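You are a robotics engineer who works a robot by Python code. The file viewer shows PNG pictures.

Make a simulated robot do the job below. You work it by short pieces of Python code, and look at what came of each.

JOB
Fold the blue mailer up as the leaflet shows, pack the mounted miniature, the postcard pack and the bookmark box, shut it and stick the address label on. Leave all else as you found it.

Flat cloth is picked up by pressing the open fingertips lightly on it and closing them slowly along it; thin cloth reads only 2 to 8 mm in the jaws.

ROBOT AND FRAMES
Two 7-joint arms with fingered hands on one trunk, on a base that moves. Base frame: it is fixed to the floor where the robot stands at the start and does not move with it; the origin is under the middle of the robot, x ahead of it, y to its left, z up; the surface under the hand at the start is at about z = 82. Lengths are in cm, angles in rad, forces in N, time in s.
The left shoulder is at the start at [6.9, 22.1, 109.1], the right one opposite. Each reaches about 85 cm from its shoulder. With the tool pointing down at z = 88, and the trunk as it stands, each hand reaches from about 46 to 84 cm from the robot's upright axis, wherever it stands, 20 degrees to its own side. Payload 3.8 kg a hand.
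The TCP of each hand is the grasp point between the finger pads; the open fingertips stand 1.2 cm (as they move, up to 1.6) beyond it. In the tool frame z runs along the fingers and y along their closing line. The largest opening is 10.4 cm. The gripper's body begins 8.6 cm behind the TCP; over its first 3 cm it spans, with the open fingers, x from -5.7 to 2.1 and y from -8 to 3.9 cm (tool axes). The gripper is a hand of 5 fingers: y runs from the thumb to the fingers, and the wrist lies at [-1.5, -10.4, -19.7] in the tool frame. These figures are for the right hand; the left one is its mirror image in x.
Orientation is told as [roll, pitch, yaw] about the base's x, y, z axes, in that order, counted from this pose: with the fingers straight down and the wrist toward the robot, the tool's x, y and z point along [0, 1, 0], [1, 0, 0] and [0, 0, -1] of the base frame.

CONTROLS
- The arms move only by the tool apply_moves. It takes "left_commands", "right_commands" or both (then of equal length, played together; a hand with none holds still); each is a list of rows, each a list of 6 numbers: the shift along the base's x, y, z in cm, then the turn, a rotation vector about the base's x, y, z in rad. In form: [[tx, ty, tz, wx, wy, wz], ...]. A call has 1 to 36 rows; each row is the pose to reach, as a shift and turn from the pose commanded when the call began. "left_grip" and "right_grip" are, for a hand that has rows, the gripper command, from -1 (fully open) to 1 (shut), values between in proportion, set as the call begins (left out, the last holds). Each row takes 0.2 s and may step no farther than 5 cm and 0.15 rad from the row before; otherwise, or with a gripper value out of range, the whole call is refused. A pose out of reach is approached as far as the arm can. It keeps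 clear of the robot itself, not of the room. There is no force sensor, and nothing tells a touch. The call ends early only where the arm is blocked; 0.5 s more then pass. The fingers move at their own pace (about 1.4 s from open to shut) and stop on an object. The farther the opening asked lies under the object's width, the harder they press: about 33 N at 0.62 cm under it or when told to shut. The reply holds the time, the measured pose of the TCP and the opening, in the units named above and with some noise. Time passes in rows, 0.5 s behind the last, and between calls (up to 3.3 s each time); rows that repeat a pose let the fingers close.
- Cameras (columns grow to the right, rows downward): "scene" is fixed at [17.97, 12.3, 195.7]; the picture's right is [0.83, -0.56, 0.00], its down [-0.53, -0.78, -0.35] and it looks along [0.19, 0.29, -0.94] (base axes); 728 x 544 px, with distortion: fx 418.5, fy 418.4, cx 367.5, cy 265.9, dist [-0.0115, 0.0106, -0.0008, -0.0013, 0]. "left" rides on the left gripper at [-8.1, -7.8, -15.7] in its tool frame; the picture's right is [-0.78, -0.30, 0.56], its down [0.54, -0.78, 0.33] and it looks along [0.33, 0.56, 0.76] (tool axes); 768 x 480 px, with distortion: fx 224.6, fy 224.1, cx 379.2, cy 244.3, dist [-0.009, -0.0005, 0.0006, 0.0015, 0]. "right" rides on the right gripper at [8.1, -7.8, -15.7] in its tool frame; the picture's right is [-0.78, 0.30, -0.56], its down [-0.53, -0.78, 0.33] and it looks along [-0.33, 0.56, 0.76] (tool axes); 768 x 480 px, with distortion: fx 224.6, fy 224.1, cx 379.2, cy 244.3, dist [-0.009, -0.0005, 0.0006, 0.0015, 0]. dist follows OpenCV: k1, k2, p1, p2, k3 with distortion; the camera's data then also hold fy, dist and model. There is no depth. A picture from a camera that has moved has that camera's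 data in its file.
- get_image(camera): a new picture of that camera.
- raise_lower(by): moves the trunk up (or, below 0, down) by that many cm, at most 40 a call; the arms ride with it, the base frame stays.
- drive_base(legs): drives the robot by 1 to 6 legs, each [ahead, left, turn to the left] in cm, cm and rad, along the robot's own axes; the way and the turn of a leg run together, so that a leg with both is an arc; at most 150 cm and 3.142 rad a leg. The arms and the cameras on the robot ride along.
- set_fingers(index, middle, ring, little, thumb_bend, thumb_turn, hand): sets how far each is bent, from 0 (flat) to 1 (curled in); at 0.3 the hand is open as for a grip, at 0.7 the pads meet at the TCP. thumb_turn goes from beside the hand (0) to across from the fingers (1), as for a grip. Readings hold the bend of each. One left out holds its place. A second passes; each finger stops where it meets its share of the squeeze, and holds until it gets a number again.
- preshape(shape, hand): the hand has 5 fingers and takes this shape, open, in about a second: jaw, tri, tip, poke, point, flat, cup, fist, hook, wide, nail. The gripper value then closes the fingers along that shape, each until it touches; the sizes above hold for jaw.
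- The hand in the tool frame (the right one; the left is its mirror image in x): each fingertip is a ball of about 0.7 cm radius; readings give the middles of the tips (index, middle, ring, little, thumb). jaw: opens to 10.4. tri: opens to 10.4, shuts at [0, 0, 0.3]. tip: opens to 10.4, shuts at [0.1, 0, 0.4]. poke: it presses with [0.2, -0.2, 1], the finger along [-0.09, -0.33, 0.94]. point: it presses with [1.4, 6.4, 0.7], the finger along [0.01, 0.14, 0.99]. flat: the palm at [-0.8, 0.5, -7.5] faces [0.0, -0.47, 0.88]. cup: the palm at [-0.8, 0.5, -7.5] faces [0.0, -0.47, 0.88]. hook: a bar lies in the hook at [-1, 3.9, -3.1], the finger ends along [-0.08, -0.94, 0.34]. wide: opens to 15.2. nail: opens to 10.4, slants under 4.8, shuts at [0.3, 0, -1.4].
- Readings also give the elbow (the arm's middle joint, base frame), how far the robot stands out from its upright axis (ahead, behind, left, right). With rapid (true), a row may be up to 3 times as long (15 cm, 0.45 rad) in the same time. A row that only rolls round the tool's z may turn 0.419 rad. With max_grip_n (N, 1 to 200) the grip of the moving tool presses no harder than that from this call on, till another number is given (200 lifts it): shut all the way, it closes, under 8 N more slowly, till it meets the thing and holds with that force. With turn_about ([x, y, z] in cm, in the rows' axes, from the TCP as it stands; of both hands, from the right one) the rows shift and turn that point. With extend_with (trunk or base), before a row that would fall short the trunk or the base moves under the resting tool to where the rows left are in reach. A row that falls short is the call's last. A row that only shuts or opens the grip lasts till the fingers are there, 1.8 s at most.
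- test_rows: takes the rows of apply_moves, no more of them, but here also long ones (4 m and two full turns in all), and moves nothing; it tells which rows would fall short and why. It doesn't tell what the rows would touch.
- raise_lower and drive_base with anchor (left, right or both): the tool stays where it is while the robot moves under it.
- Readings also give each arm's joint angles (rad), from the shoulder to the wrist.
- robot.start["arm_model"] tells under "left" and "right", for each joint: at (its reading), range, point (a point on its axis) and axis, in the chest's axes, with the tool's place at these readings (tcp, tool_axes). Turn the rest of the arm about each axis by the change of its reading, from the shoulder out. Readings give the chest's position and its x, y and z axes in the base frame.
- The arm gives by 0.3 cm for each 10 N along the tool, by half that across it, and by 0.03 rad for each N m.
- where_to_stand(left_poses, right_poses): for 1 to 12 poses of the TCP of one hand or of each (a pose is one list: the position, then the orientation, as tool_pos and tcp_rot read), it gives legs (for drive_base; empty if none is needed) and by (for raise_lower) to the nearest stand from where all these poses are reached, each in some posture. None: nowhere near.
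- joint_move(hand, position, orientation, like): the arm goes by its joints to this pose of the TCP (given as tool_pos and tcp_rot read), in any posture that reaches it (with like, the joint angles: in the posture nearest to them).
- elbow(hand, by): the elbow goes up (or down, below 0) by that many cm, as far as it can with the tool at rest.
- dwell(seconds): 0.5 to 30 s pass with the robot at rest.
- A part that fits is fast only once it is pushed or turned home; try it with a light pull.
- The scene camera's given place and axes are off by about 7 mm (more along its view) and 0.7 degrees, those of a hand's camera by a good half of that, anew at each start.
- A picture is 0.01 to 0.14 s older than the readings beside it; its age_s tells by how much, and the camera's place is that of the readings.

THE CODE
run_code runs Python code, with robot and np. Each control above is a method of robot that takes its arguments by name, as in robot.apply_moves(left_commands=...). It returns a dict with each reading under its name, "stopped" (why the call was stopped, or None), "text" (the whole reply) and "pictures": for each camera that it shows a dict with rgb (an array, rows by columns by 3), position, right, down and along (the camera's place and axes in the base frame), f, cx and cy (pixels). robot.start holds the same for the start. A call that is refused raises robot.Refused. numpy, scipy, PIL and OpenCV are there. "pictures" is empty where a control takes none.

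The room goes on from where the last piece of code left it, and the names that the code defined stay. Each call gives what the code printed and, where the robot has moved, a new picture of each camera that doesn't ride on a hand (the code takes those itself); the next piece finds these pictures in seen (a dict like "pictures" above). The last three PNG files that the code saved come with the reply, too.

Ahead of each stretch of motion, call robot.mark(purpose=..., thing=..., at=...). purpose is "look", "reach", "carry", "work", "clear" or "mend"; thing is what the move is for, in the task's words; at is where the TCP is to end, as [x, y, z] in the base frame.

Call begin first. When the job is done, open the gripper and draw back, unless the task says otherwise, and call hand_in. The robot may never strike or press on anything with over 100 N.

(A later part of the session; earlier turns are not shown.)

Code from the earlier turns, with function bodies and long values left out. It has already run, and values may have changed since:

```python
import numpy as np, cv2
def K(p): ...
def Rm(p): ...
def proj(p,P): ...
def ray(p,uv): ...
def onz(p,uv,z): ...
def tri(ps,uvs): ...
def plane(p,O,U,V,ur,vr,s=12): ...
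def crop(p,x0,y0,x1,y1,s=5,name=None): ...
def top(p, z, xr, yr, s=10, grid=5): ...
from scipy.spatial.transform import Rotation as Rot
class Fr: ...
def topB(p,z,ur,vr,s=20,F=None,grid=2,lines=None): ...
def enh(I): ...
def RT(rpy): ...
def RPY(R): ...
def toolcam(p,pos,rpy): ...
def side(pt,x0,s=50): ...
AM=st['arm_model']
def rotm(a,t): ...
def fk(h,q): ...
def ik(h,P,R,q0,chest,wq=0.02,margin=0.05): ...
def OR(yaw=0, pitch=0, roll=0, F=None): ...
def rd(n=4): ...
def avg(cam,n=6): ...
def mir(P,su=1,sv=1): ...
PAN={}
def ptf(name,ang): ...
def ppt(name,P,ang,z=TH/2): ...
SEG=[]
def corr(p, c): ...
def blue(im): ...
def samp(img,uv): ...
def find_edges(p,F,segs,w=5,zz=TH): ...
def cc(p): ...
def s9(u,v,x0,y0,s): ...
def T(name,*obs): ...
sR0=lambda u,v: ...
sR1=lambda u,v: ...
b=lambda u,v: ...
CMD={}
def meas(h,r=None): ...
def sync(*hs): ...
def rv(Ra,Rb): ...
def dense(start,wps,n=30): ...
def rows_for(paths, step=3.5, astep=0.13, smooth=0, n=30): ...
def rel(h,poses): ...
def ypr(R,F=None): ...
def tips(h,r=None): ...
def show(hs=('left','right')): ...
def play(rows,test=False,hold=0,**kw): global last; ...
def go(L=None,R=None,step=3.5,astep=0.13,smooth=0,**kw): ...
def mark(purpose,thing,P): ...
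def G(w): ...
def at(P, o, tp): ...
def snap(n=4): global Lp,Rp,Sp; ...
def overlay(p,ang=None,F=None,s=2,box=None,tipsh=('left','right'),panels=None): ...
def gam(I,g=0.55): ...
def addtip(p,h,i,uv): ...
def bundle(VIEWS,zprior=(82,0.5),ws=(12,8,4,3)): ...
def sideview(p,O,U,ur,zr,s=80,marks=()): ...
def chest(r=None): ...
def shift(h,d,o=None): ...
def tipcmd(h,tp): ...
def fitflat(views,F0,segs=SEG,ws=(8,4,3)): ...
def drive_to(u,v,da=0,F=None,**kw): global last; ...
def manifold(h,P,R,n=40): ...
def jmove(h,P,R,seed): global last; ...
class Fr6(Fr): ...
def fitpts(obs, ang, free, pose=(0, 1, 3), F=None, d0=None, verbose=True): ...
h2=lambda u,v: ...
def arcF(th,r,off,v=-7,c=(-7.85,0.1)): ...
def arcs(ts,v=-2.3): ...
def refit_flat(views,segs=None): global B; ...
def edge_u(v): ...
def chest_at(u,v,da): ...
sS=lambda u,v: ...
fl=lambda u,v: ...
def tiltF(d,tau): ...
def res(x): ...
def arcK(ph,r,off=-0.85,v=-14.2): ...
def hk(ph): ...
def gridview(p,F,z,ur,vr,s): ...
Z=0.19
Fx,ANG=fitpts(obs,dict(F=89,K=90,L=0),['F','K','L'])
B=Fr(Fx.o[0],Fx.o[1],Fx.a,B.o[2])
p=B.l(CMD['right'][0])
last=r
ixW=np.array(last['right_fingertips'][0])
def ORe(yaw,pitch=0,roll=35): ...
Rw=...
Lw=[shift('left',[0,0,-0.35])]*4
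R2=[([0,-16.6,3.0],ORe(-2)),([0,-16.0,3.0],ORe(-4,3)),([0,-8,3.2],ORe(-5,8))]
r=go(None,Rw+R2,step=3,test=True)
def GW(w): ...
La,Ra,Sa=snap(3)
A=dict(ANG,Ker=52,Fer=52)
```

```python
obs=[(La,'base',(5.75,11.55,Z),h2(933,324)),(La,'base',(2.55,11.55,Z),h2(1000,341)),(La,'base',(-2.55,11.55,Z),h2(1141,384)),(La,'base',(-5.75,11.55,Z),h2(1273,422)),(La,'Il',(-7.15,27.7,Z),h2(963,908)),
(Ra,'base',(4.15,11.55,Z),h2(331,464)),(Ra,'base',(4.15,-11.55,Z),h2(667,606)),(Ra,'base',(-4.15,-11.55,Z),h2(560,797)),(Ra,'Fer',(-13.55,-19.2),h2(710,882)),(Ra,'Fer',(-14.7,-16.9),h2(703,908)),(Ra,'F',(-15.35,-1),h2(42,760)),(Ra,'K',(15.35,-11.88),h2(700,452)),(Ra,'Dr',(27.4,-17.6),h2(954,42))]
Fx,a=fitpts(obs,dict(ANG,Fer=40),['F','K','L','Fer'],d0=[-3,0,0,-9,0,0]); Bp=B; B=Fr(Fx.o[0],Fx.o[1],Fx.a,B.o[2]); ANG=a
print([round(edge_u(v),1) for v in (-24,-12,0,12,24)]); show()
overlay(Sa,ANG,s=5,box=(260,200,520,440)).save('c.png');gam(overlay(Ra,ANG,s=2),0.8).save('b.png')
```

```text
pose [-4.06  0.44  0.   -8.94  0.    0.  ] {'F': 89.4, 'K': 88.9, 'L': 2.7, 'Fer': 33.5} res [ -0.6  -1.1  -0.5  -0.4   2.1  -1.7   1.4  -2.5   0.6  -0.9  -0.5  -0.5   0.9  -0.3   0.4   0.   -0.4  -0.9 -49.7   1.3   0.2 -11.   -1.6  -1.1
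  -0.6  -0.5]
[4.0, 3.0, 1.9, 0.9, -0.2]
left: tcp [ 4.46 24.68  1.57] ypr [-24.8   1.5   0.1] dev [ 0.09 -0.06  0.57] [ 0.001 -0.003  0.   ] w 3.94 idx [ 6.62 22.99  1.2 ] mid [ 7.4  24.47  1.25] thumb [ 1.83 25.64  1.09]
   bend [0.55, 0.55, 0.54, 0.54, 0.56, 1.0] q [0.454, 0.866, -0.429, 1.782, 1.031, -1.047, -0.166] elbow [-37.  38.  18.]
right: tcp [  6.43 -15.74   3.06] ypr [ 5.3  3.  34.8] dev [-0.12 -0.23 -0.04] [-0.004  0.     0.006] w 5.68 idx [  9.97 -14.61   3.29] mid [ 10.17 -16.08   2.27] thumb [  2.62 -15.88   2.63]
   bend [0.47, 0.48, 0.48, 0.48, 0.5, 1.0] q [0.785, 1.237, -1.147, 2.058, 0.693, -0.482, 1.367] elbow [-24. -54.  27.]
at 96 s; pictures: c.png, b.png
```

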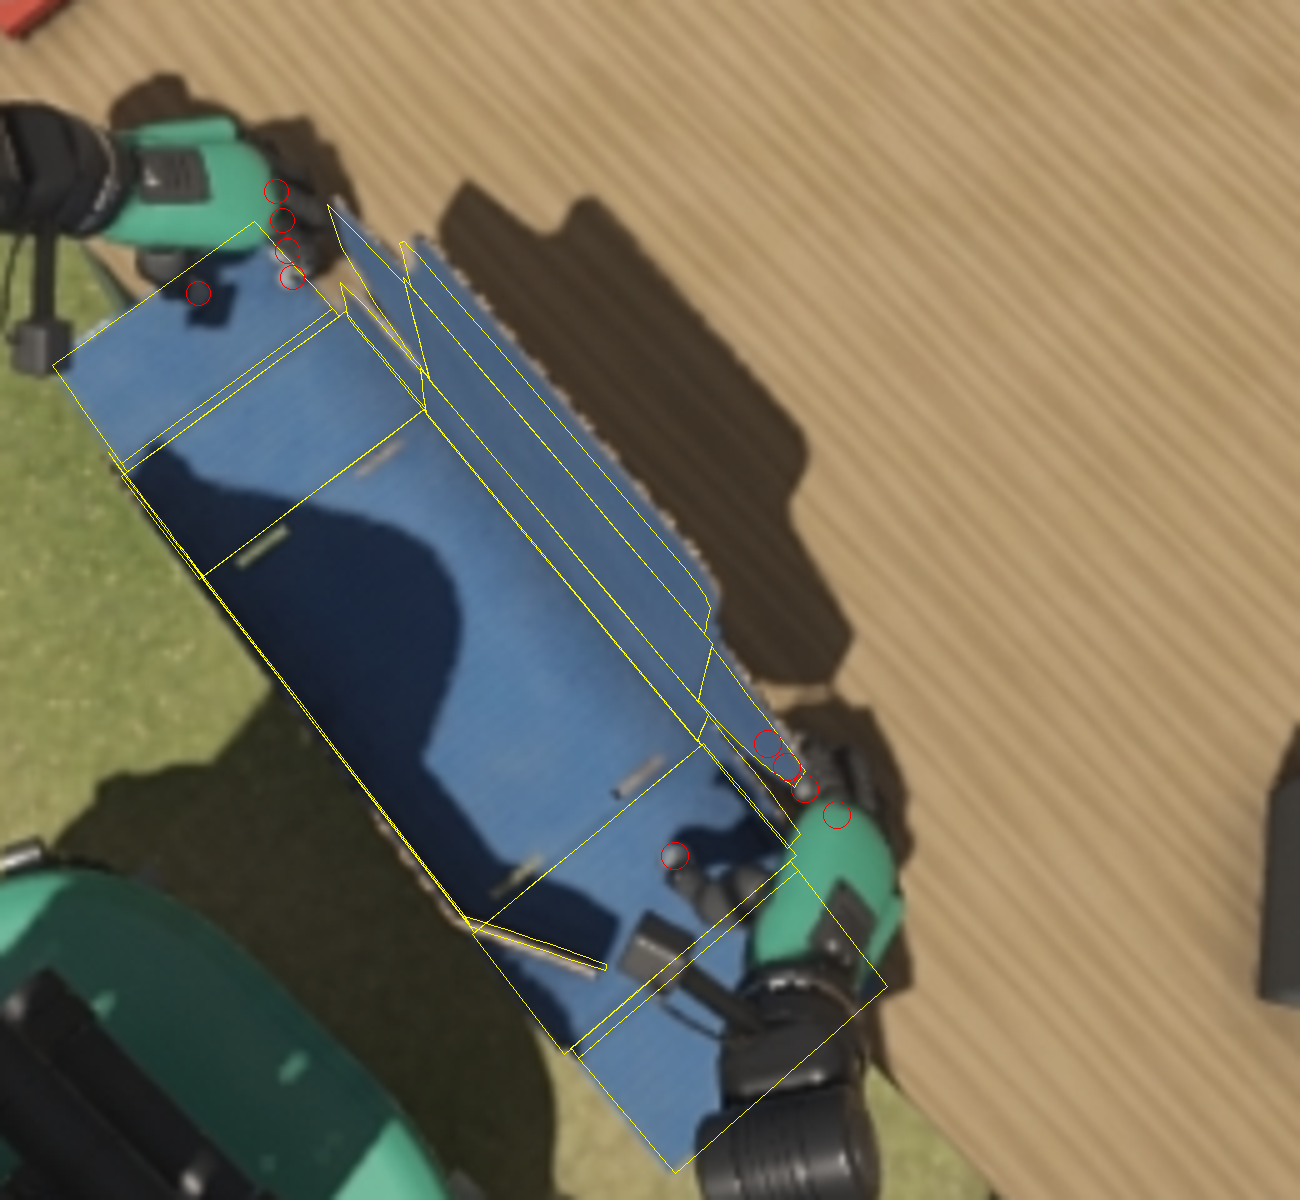

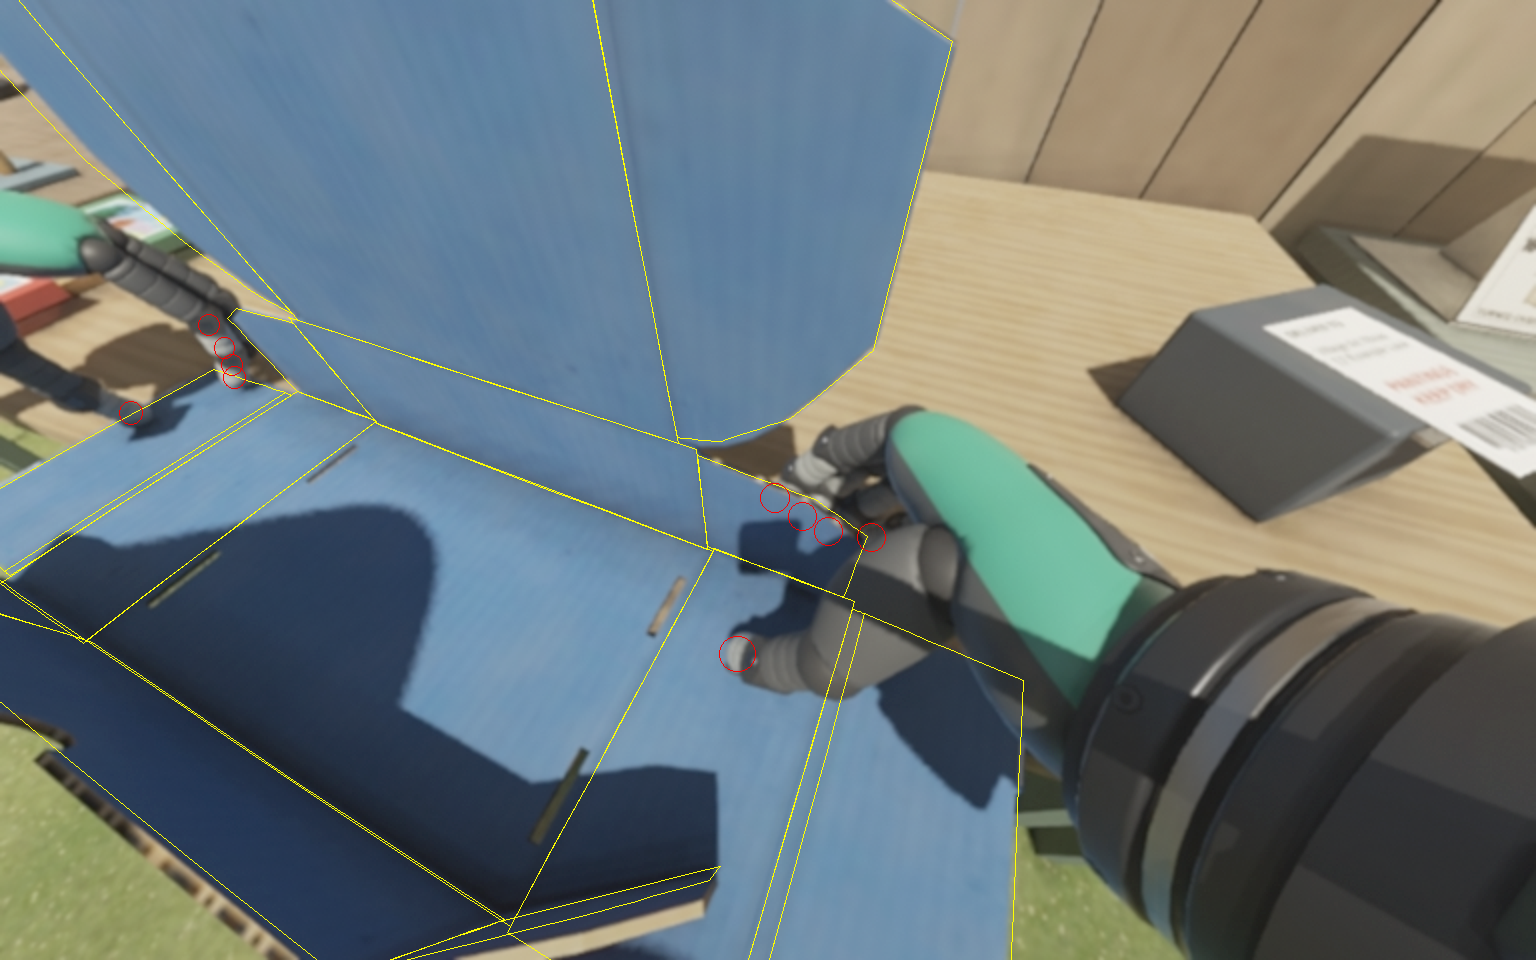

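```python
import inspect
print(ANG)
show()
```

```text
{'F': np.float64(89.37712937036234), 'K': np.float64(88.94359710197534), 'L': np.float64(2.709203127258238), 'Fer': np.float64(33.523461405746545)}
left: tcp [ 4.46 24.68  1.57] ypr [-24.8   1.5   0.1] dev [ 0.09 -0.06  0.57] [ 0.001 -0.003  0.   ] w 3.94 idx [ 6.62 22.99  1.2 ] mid [ 7.4  24.47  1.25] thumb [ 1.83 25.64  1.09]
   bend [0.55, 0.55, 0.54, 0.54, 0.56, 1.0] q [0.454, 0.866, -0.429, 1.782, 1.031, -1.047, -0.166] elbow [-37.  38.  18.]
right: tcp [  6.43 -15.74   3.06] ypr [ 5.3  3.  34.8] dev [-0.12 -0.23 -0.04] [-0.004  0.     0.006] w 5.68 idx [  9.97 -14.61   3.29] mid [ 10.17 -16.08   2.27] thumb [  2.62 -15.88   2.63]
   bend [0.47, 0.48, 0.48, 0.48, 0.5, 1.0] q [0.785, 1.237, -1.147, 2.058, 0.693, -0.482, 1.367] elbow [-24. -54.  27.]
at 96 s; pictures: none, as the robot has not moved
```

```python
Lp,Rp,Sp=snap(3)
overlay(Sp,ANG,s=4,box=(240,170,540,460)).save('a.png')
overlay(Rp,ANG,s=2).save('b.png')
overlay(Lp,ANG,s=2).save('c.png')
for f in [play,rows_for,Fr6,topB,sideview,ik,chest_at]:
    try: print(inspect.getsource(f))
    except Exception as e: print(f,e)
print(PAN)
```

```text
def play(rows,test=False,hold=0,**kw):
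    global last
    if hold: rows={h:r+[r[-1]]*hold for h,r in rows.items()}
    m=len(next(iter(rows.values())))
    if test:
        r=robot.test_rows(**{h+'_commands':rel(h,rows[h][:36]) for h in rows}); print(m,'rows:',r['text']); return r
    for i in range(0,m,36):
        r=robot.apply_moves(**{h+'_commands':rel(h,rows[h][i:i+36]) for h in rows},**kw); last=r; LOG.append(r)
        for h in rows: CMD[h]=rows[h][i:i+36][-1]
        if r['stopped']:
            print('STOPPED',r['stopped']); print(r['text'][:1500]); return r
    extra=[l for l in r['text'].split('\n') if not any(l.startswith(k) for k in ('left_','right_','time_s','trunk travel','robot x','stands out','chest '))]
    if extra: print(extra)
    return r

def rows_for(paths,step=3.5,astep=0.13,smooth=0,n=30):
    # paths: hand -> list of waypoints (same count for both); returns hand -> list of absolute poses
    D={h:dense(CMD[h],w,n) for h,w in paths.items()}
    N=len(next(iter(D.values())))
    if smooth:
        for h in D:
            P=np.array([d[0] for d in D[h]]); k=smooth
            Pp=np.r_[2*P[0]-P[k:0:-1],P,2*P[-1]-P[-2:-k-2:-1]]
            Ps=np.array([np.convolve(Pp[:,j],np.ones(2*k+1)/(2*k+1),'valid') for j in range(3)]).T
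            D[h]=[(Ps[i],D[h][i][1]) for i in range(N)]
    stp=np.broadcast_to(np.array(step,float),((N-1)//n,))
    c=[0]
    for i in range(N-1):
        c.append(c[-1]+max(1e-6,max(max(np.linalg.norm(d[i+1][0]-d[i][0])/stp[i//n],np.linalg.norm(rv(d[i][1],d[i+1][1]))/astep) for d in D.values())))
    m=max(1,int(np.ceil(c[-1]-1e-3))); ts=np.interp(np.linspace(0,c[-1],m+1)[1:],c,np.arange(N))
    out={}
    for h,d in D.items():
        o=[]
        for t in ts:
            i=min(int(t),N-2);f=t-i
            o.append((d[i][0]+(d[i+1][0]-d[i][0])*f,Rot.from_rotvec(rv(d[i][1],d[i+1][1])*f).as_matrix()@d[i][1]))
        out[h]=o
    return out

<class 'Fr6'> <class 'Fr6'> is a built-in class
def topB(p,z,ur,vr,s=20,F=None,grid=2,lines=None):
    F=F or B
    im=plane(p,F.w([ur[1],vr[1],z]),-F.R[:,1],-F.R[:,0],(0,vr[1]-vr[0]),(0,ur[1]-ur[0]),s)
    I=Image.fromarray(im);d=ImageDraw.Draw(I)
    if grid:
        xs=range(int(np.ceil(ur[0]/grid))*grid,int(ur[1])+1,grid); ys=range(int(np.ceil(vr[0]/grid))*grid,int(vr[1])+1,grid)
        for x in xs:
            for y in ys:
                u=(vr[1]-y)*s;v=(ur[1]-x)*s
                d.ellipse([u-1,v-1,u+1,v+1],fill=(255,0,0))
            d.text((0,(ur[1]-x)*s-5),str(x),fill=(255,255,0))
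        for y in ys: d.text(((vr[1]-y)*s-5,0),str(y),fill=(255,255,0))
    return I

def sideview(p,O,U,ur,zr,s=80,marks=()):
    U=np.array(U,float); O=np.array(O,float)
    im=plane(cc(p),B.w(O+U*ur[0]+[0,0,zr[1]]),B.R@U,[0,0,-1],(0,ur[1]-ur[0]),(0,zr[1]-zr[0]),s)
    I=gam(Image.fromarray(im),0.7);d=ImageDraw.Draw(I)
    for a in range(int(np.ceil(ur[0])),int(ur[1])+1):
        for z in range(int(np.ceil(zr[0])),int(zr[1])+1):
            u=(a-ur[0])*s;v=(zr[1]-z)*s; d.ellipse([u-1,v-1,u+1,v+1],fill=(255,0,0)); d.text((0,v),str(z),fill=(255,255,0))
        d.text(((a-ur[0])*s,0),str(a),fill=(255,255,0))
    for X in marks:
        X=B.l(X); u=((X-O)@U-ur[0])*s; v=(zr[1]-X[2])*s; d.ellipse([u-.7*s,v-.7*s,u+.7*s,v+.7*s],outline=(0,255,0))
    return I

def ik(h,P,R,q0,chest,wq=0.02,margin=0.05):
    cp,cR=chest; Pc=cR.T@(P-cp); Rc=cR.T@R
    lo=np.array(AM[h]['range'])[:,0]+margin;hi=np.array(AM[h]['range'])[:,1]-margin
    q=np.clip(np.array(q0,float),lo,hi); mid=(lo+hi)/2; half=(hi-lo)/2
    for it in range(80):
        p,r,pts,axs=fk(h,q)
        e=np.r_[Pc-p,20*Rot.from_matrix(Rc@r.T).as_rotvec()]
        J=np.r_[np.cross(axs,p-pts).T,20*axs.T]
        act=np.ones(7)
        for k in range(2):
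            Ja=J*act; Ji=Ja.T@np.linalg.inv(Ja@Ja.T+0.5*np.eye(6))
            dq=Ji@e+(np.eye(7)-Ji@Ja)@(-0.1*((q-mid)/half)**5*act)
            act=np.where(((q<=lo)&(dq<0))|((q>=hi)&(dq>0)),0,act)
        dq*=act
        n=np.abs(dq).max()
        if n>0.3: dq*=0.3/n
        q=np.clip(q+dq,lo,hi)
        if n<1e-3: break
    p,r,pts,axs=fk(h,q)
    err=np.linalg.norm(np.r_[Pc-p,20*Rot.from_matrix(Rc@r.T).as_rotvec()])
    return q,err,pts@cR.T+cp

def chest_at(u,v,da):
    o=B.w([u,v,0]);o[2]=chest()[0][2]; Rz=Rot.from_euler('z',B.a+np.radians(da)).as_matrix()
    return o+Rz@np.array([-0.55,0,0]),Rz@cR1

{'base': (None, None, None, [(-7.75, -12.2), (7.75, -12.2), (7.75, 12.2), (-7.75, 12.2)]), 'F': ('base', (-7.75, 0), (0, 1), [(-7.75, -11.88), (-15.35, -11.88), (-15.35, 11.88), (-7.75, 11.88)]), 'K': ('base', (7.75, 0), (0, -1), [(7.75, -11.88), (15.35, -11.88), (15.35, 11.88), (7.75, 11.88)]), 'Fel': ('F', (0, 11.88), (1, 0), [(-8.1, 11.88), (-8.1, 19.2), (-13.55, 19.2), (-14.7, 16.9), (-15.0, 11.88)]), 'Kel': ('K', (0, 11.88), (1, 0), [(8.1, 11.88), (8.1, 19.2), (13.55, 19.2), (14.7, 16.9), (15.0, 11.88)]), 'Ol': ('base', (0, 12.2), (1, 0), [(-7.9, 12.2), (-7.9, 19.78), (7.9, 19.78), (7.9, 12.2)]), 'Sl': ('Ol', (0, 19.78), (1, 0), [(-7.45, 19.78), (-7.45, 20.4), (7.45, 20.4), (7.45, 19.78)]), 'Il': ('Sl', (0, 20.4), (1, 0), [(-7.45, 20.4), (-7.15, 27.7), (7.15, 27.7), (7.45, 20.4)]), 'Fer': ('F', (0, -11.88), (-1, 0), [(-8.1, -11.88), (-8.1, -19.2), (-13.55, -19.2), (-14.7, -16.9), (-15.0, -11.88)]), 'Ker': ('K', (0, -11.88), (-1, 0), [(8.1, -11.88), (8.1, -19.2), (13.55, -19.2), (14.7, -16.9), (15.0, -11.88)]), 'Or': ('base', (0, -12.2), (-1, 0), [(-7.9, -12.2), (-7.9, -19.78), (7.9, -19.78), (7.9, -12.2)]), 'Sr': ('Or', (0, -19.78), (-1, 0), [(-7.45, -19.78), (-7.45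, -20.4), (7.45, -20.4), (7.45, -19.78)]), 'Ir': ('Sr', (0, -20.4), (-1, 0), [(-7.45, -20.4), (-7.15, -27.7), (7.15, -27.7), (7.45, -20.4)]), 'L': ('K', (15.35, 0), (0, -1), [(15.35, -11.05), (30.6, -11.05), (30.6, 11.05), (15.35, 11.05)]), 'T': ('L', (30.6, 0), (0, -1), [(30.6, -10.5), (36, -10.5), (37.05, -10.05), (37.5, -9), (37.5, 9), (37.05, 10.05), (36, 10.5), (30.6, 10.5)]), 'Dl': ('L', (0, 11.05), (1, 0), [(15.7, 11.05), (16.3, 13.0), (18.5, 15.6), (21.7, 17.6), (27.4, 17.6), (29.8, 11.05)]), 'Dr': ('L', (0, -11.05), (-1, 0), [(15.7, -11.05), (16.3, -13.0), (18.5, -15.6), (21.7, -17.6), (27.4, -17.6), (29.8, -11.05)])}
at 96 s; pictures: a.png, b.png, c.png
```

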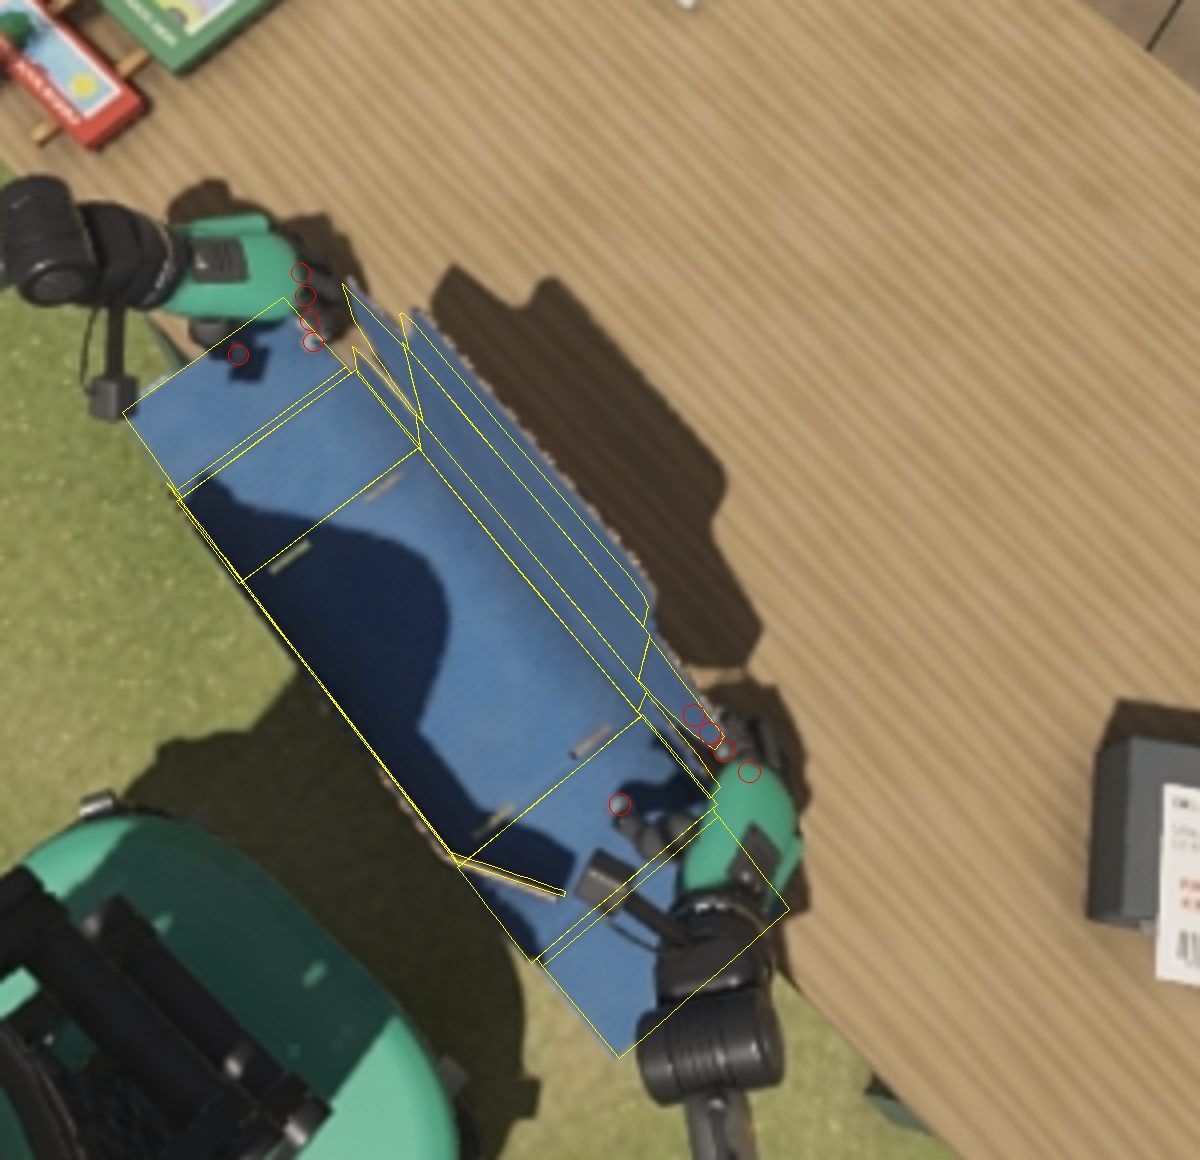

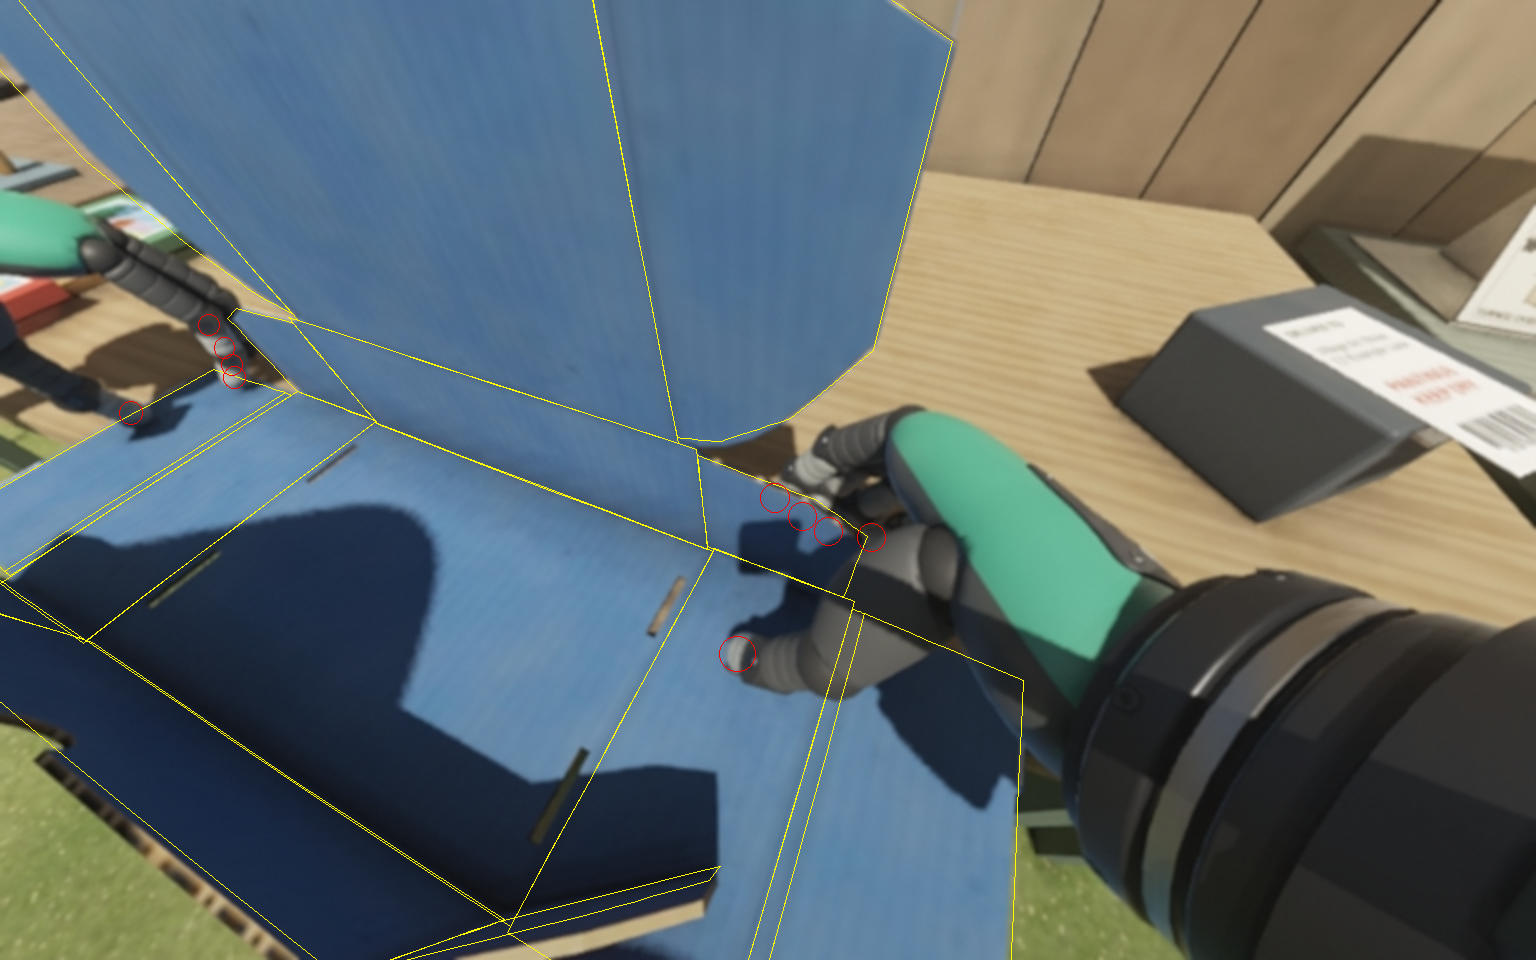

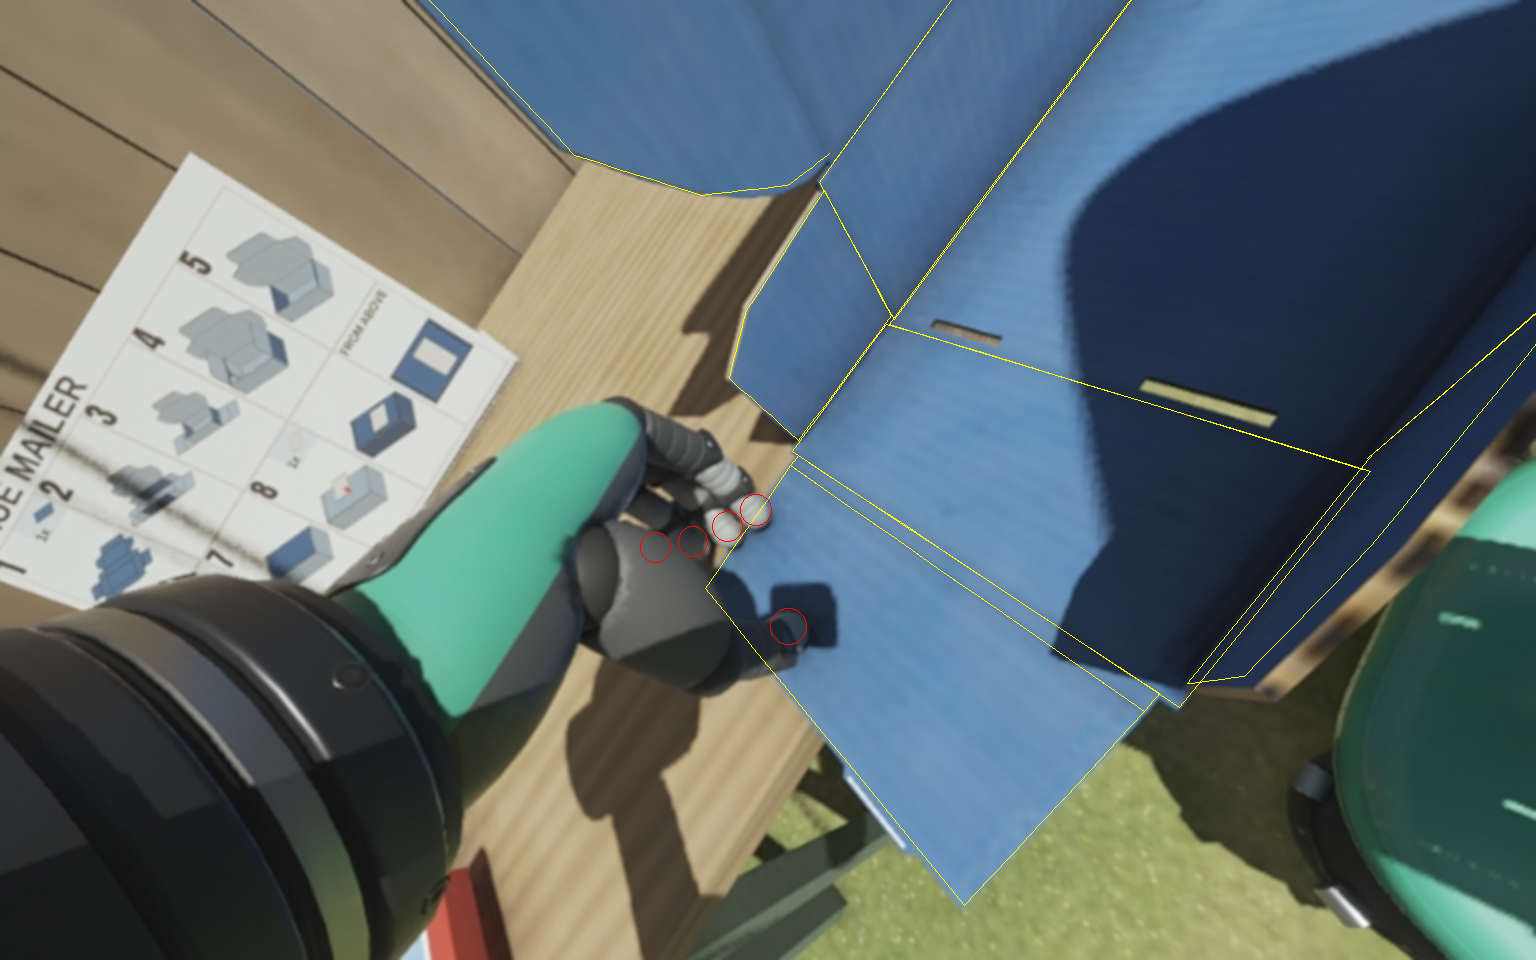

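```python
piv=np.array([4.4,24.3,0])
def rotp(P,a): return piv+Rot.from_euler('z',a,degrees=True).apply(np.array(P,float)-piv)
thR=np.array([0.04,-3.83,0.31])
T0=np.array([6.9,-14.2,2.5])
Rw=[];Lw=[]
for a in (0,3,6,9.3):
    Rw.append(at(rotp(T0,a),OR(5+a*0.5,3,35),thR)); Lw.append(shift('left',[0,0,0.36]))
print([np.round(r[0],2) for r in Rw])
mark('mend','blue mailer',Rw[-1][0])
r=go(Lw,Rw,step=[2.5,1.3,1.3,1.3])
show()
Lp,Rp,Sp=snap(3)
Bn=Fr6(B,[0,0,0,0,0,0])
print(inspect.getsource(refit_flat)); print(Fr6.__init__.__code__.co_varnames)
overlay(Sp,ANG,F=Bp,s=4,box=(240,170,540,460)).save('a.png')
overlay(Rp,ANG,F=Bp,s=2).save('b.png')
overlay(Lp,ANG,F=Bp,s=2).save('c.png')
```

```text
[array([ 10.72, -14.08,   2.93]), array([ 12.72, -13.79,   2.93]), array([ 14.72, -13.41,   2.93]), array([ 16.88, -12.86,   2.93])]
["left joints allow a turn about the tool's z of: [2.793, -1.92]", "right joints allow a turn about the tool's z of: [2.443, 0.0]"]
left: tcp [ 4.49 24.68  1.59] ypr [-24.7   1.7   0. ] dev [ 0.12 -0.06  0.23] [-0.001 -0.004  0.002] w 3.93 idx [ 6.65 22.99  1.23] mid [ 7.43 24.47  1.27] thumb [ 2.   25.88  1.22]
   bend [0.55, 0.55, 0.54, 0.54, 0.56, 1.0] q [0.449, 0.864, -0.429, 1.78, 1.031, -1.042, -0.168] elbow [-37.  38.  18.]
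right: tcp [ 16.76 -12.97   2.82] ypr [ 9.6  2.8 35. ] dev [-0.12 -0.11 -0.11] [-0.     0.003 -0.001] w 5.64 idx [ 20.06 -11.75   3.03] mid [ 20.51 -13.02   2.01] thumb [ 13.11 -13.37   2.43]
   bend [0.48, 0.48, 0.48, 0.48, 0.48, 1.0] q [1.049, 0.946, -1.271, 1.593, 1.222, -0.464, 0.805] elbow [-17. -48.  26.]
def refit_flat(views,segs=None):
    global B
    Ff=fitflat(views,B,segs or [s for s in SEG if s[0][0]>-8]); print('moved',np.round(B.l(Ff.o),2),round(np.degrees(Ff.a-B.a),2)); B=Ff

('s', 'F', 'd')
at 98 s; pictures: scene, a.png, b.png, c.png
```

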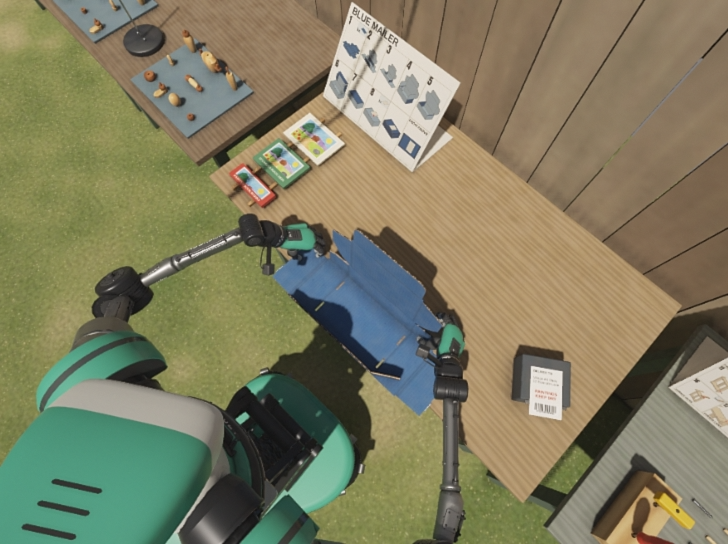

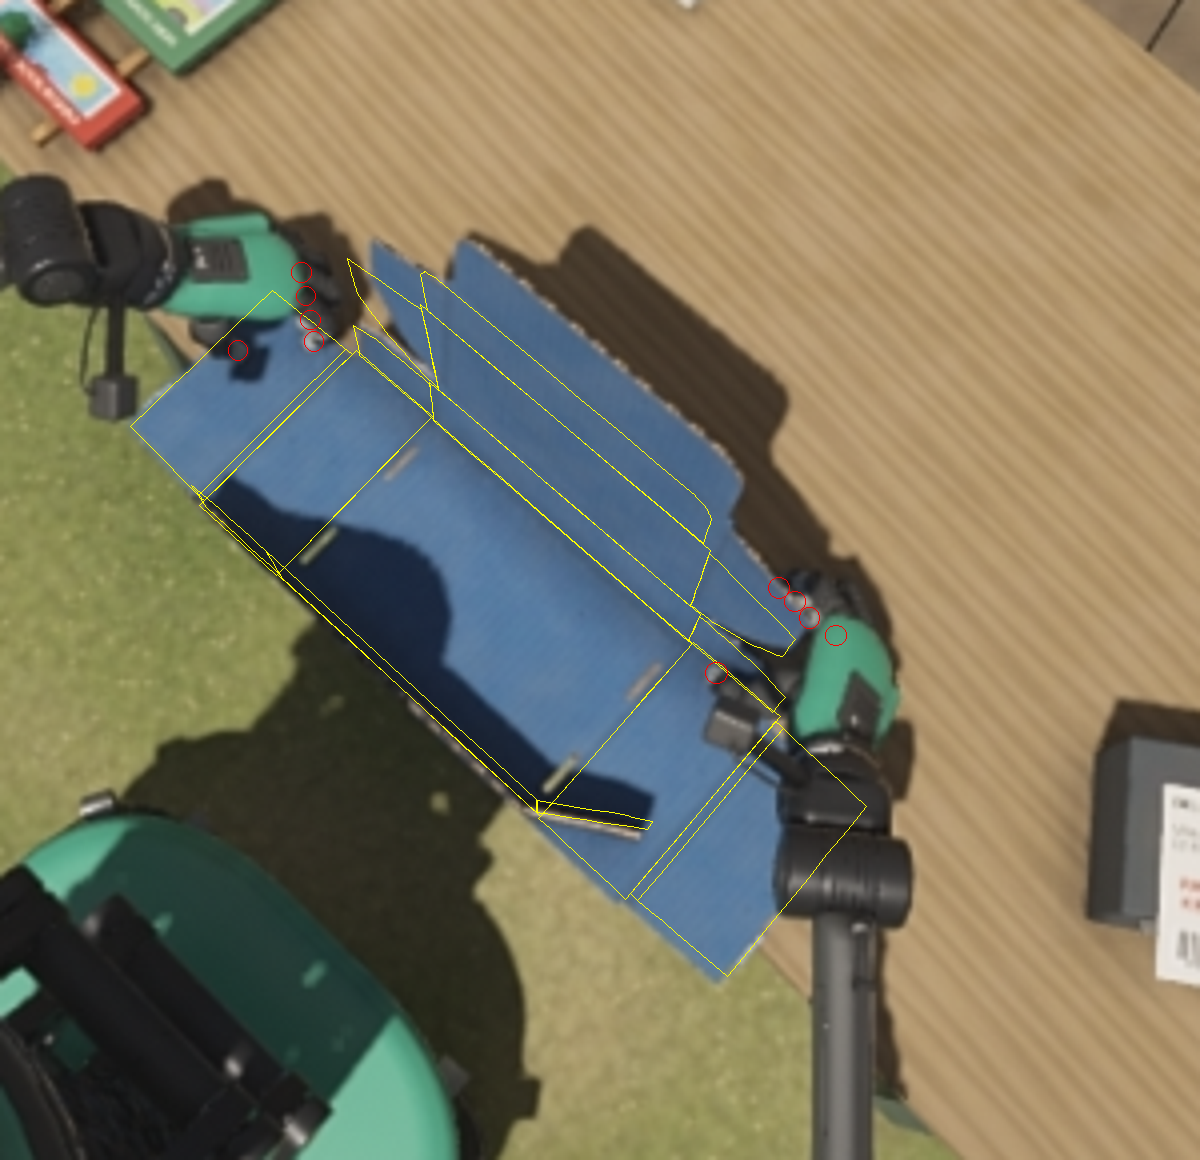

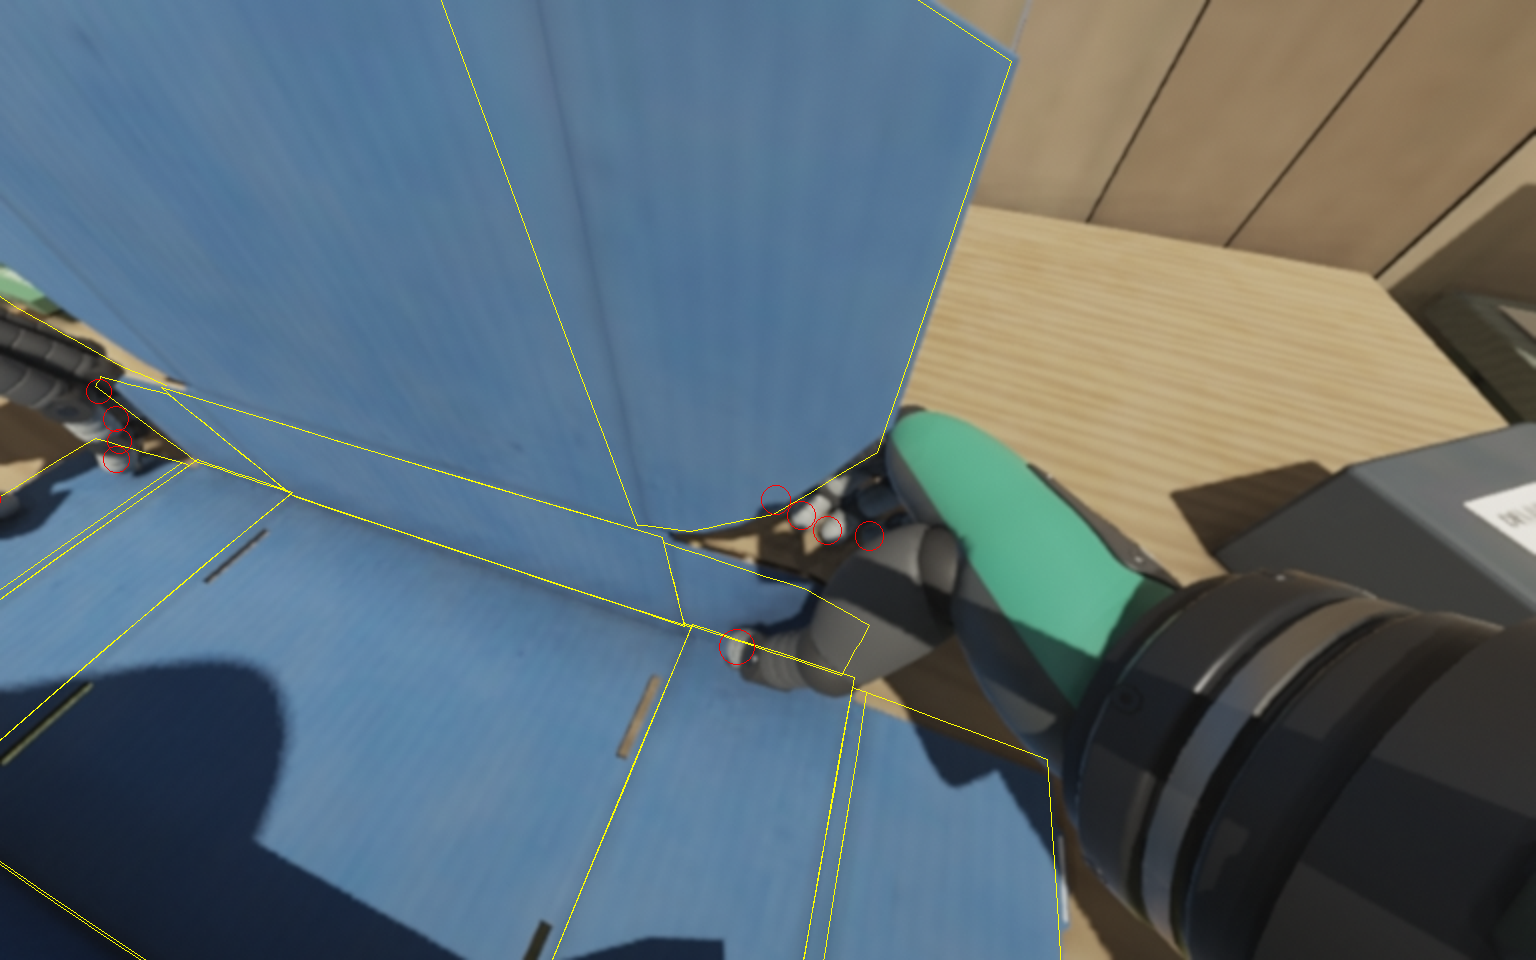

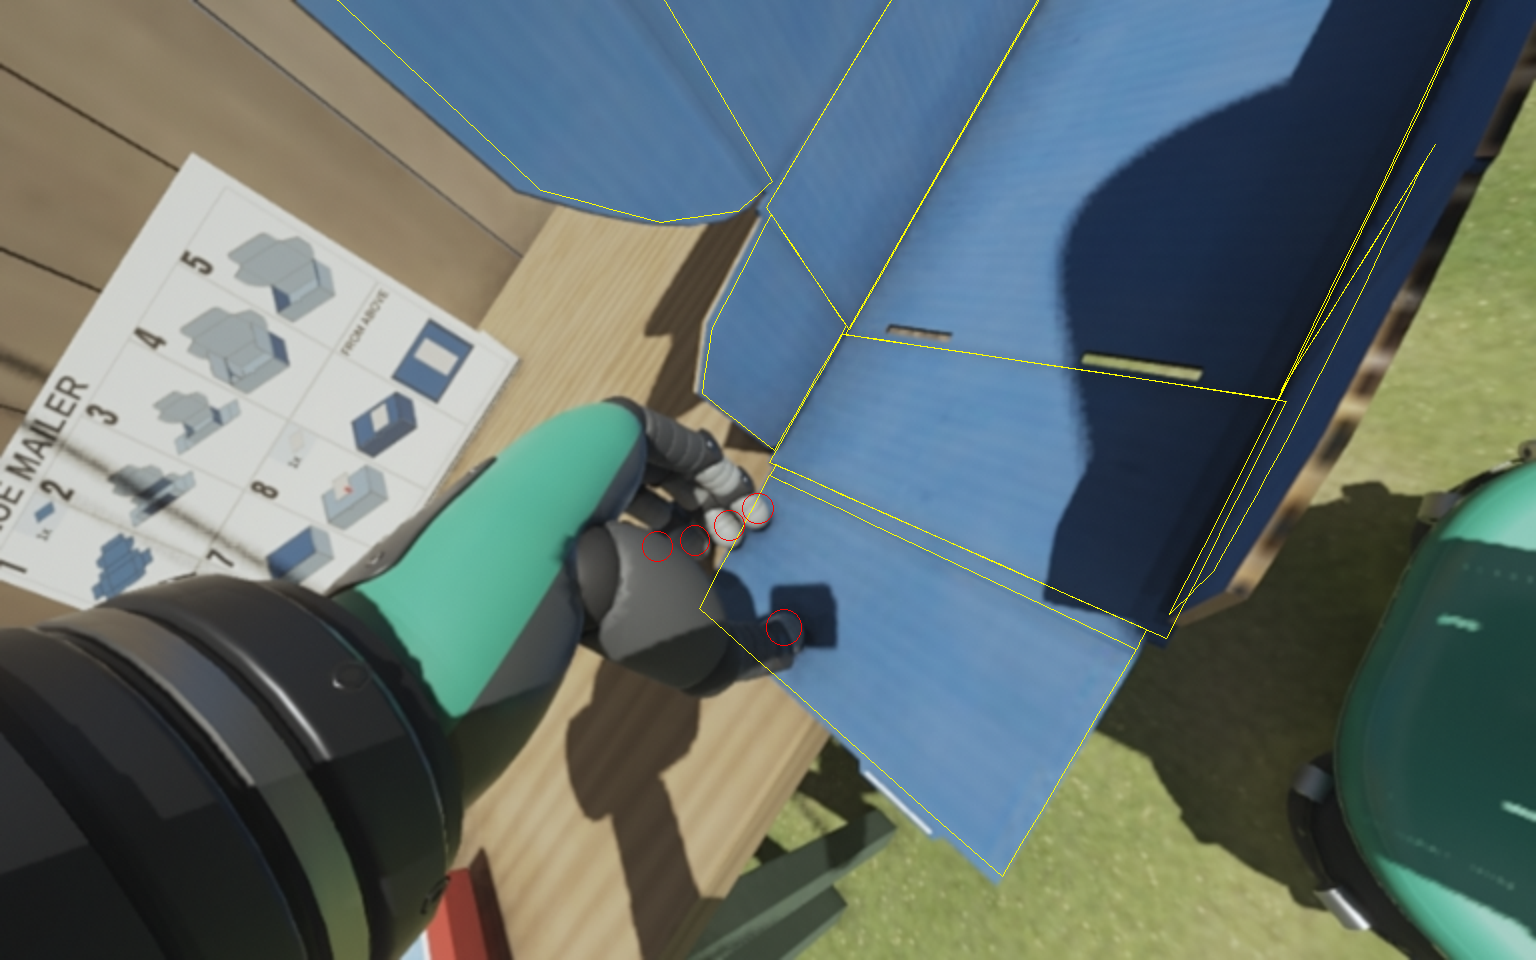

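```python
SEGS=[SEG[i] for i in (3,4,5,13,14,15)]
Bold=B
B=Bp
Ff=fitflat([Lp,Rp,Sp],Bp,SEGS,ws=(8,5,3)); print(np.round(Bp.l(Ff.o),2),np.degrees(Ff.a-Bp.a))
B=Ff
print([round(edge_u(v),1) for v in (-27,-12,0,12,27)])
show()
x,y,hd=last['robot x, y, heading']; print('robot',B.l([x,y,0]),np.degrees(hd-B.a))
# left pin candidates
for yaw,pit,rol,P in [(-60,0,10,(1.5,1.5,1)),(-80,0,15,(1,2,1)),(-45,0,0,(1.5,1.5,1)),(-90,0,20,(1,2,1))]:
    q,e,pts=ik('left',B.w(P),OR(yaw,pit,rol),last['left_joint angles'],chest())
    Rm=B.R.T@OR(yaw,pit,rol)
    print(yaw,rol,np.round(q,2),round(e,2),'elbow',np.round(B.l(pts[3]),0),'wrist',np.round(B.l(pts[5]),1),'cam',np.round(np.array(P)+Rm@[-8.1,-7.8,-15.7],1))
print(AM['left']['range'],AM['right']['range'])
overlay(Sp,ANG,s=4,box=(240,170,540,460)).save('a.png')
```

```text
[12, 9, 20] 0.8552490878918463
[-0.28  0.26  0.  ] -0.7803405586057786
[-3.4, -2.5, -1.9, -1.2, -0.4]
left: tcp [ 4.16 23.92  1.59] ypr [-32.9   1.7   0. ] dev [ 0.11 -0.08  0.23] [-0.001 -0.004  0.002] w 3.93 idx [ 6.06 21.94  1.23] mid [ 7.04 23.29  1.27] thumb [ 1.87 25.46  1.22]
   bend [0.55, 0.55, 0.54, 0.54, 0.56, 1.0] q [0.449, 0.864, -0.429, 1.78, 1.031, -1.042, -0.168] elbow [-35.  43.  18.]
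right: tcp [ 10.97 -15.09   2.82] ypr [ 1.4  2.8 35. ] dev [-0.13 -0.09 -0.11] [ 0.     0.003 -0.001] w 5.64 idx [ 14.41 -14.35   3.03] mid [ 14.67 -15.68   2.01] thumb [  7.3  -14.97   2.43]
   bend [0.48, 0.48, 0.48, 0.48, 0.48, 1.0] q [1.049, 0.946, -1.271, 1.593, 1.222, -0.464, 0.805] elbow [-27. -45.  26.]
robot [-47.854  -1.099 -82.11 ] 0.3201256653840098
-60 10 [ 0.76  0.53 -0.93  1.8   0.77 -1.1  -0.17] 0.0 elbow [-27.  34.  16.] wrist [-5.4  9.6 20.7] cam [-11.7   2.9  15.1]
-80 15 [ 0.75  0.56 -0.9   1.78  0.99 -1.08 -0.64] 0.0 elbow [-27.  35.  16.] wrist [-4.4 11.6 20.4] cam [-12.1   7.6  14.1]
-45 0 [ 0.75  0.52 -0.9   1.78  0.75 -1.13  0.12] 0.0 elbow [-27.  34.  16.] wrist [-4.8  9.9 20.7] cam [-9.7  1.3 16.7]
-90 20 [ 0.72  0.57 -0.87  1.78  1.06 -1.06 -0.89] 0.0 elbow [-28.  35.  16.] wrist [-4.3 12.4 20.1] cam [-12.    9.8  13. ]
[[-1.15192, 2.96706], [-0.40143, 2.56563], [-2.56563, 2.56563], [0.03491, 2.51327], [-2.86234, 2.86234], [-2.00713, 2.00713], [-3.00197, 3.00197]] [[-1.15192, 2.96706], [-0.40143, 2.56563], [-2.56563, 2.56563], [0.03491, 2.51327], [-2.86234, 2.86234], [-2.00713, 2.00713], [-3.00197, 3.00197]]
Traceback (most recent call last):
  File "code66", line 15, in <module>
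    overlay(Sp,ANG,s=4,box=(240,170,540,460)).save('a.png')
    ~~~~~~~^^^^^^^^^^^^^^^^^^^^^^^^^^^^^^^^^^
  File "code14", line 13, in overlay
    F=F or B; q=cc(p); box=box or (0,0,p['rgb'].shape[1],p['rgb'].shape[0])
                ~~^^^
  File "code11", line 4, in cc
    def cc(p): return corr(p,CC[p['cam']])
                      ~~~~^^^^^^^^^^^^^^^^
  File "code10", line 35, in corr
    q=dict(p); R=Rm(p); q['position']=p['position']+np.array(c[:3])@R
                 ~~^^^
TypeError: 'numpy.ndarray' object is not callable
at 98 s; pictures: none, as the robot has not moved
```

```python
import linecache,types
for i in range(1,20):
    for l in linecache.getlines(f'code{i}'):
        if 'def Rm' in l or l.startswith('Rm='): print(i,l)
def Rm(p): return np.array([p['right'],p['down'],p['along']])
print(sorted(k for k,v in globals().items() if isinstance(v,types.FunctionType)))
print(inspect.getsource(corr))
overlay(Sp,ANG,s=4,box=(240,170,540,460)).save('a.png')
```

```text
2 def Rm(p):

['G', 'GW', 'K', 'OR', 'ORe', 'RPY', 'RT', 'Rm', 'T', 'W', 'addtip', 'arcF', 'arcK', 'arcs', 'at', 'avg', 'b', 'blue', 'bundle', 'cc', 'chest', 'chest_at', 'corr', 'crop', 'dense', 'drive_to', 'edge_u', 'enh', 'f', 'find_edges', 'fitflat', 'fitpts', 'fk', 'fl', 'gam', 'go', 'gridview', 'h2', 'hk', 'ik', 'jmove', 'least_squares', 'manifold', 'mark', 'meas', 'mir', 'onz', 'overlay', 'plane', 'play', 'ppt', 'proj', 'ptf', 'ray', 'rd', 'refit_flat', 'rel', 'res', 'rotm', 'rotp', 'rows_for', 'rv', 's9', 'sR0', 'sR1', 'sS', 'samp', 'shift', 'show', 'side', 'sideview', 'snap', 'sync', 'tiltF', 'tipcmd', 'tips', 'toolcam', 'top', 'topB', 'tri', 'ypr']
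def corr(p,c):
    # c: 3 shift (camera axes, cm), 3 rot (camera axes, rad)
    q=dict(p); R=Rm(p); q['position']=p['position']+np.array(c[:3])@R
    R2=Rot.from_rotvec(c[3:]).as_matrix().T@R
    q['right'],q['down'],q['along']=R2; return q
at 98 s; pictures: a.png
```

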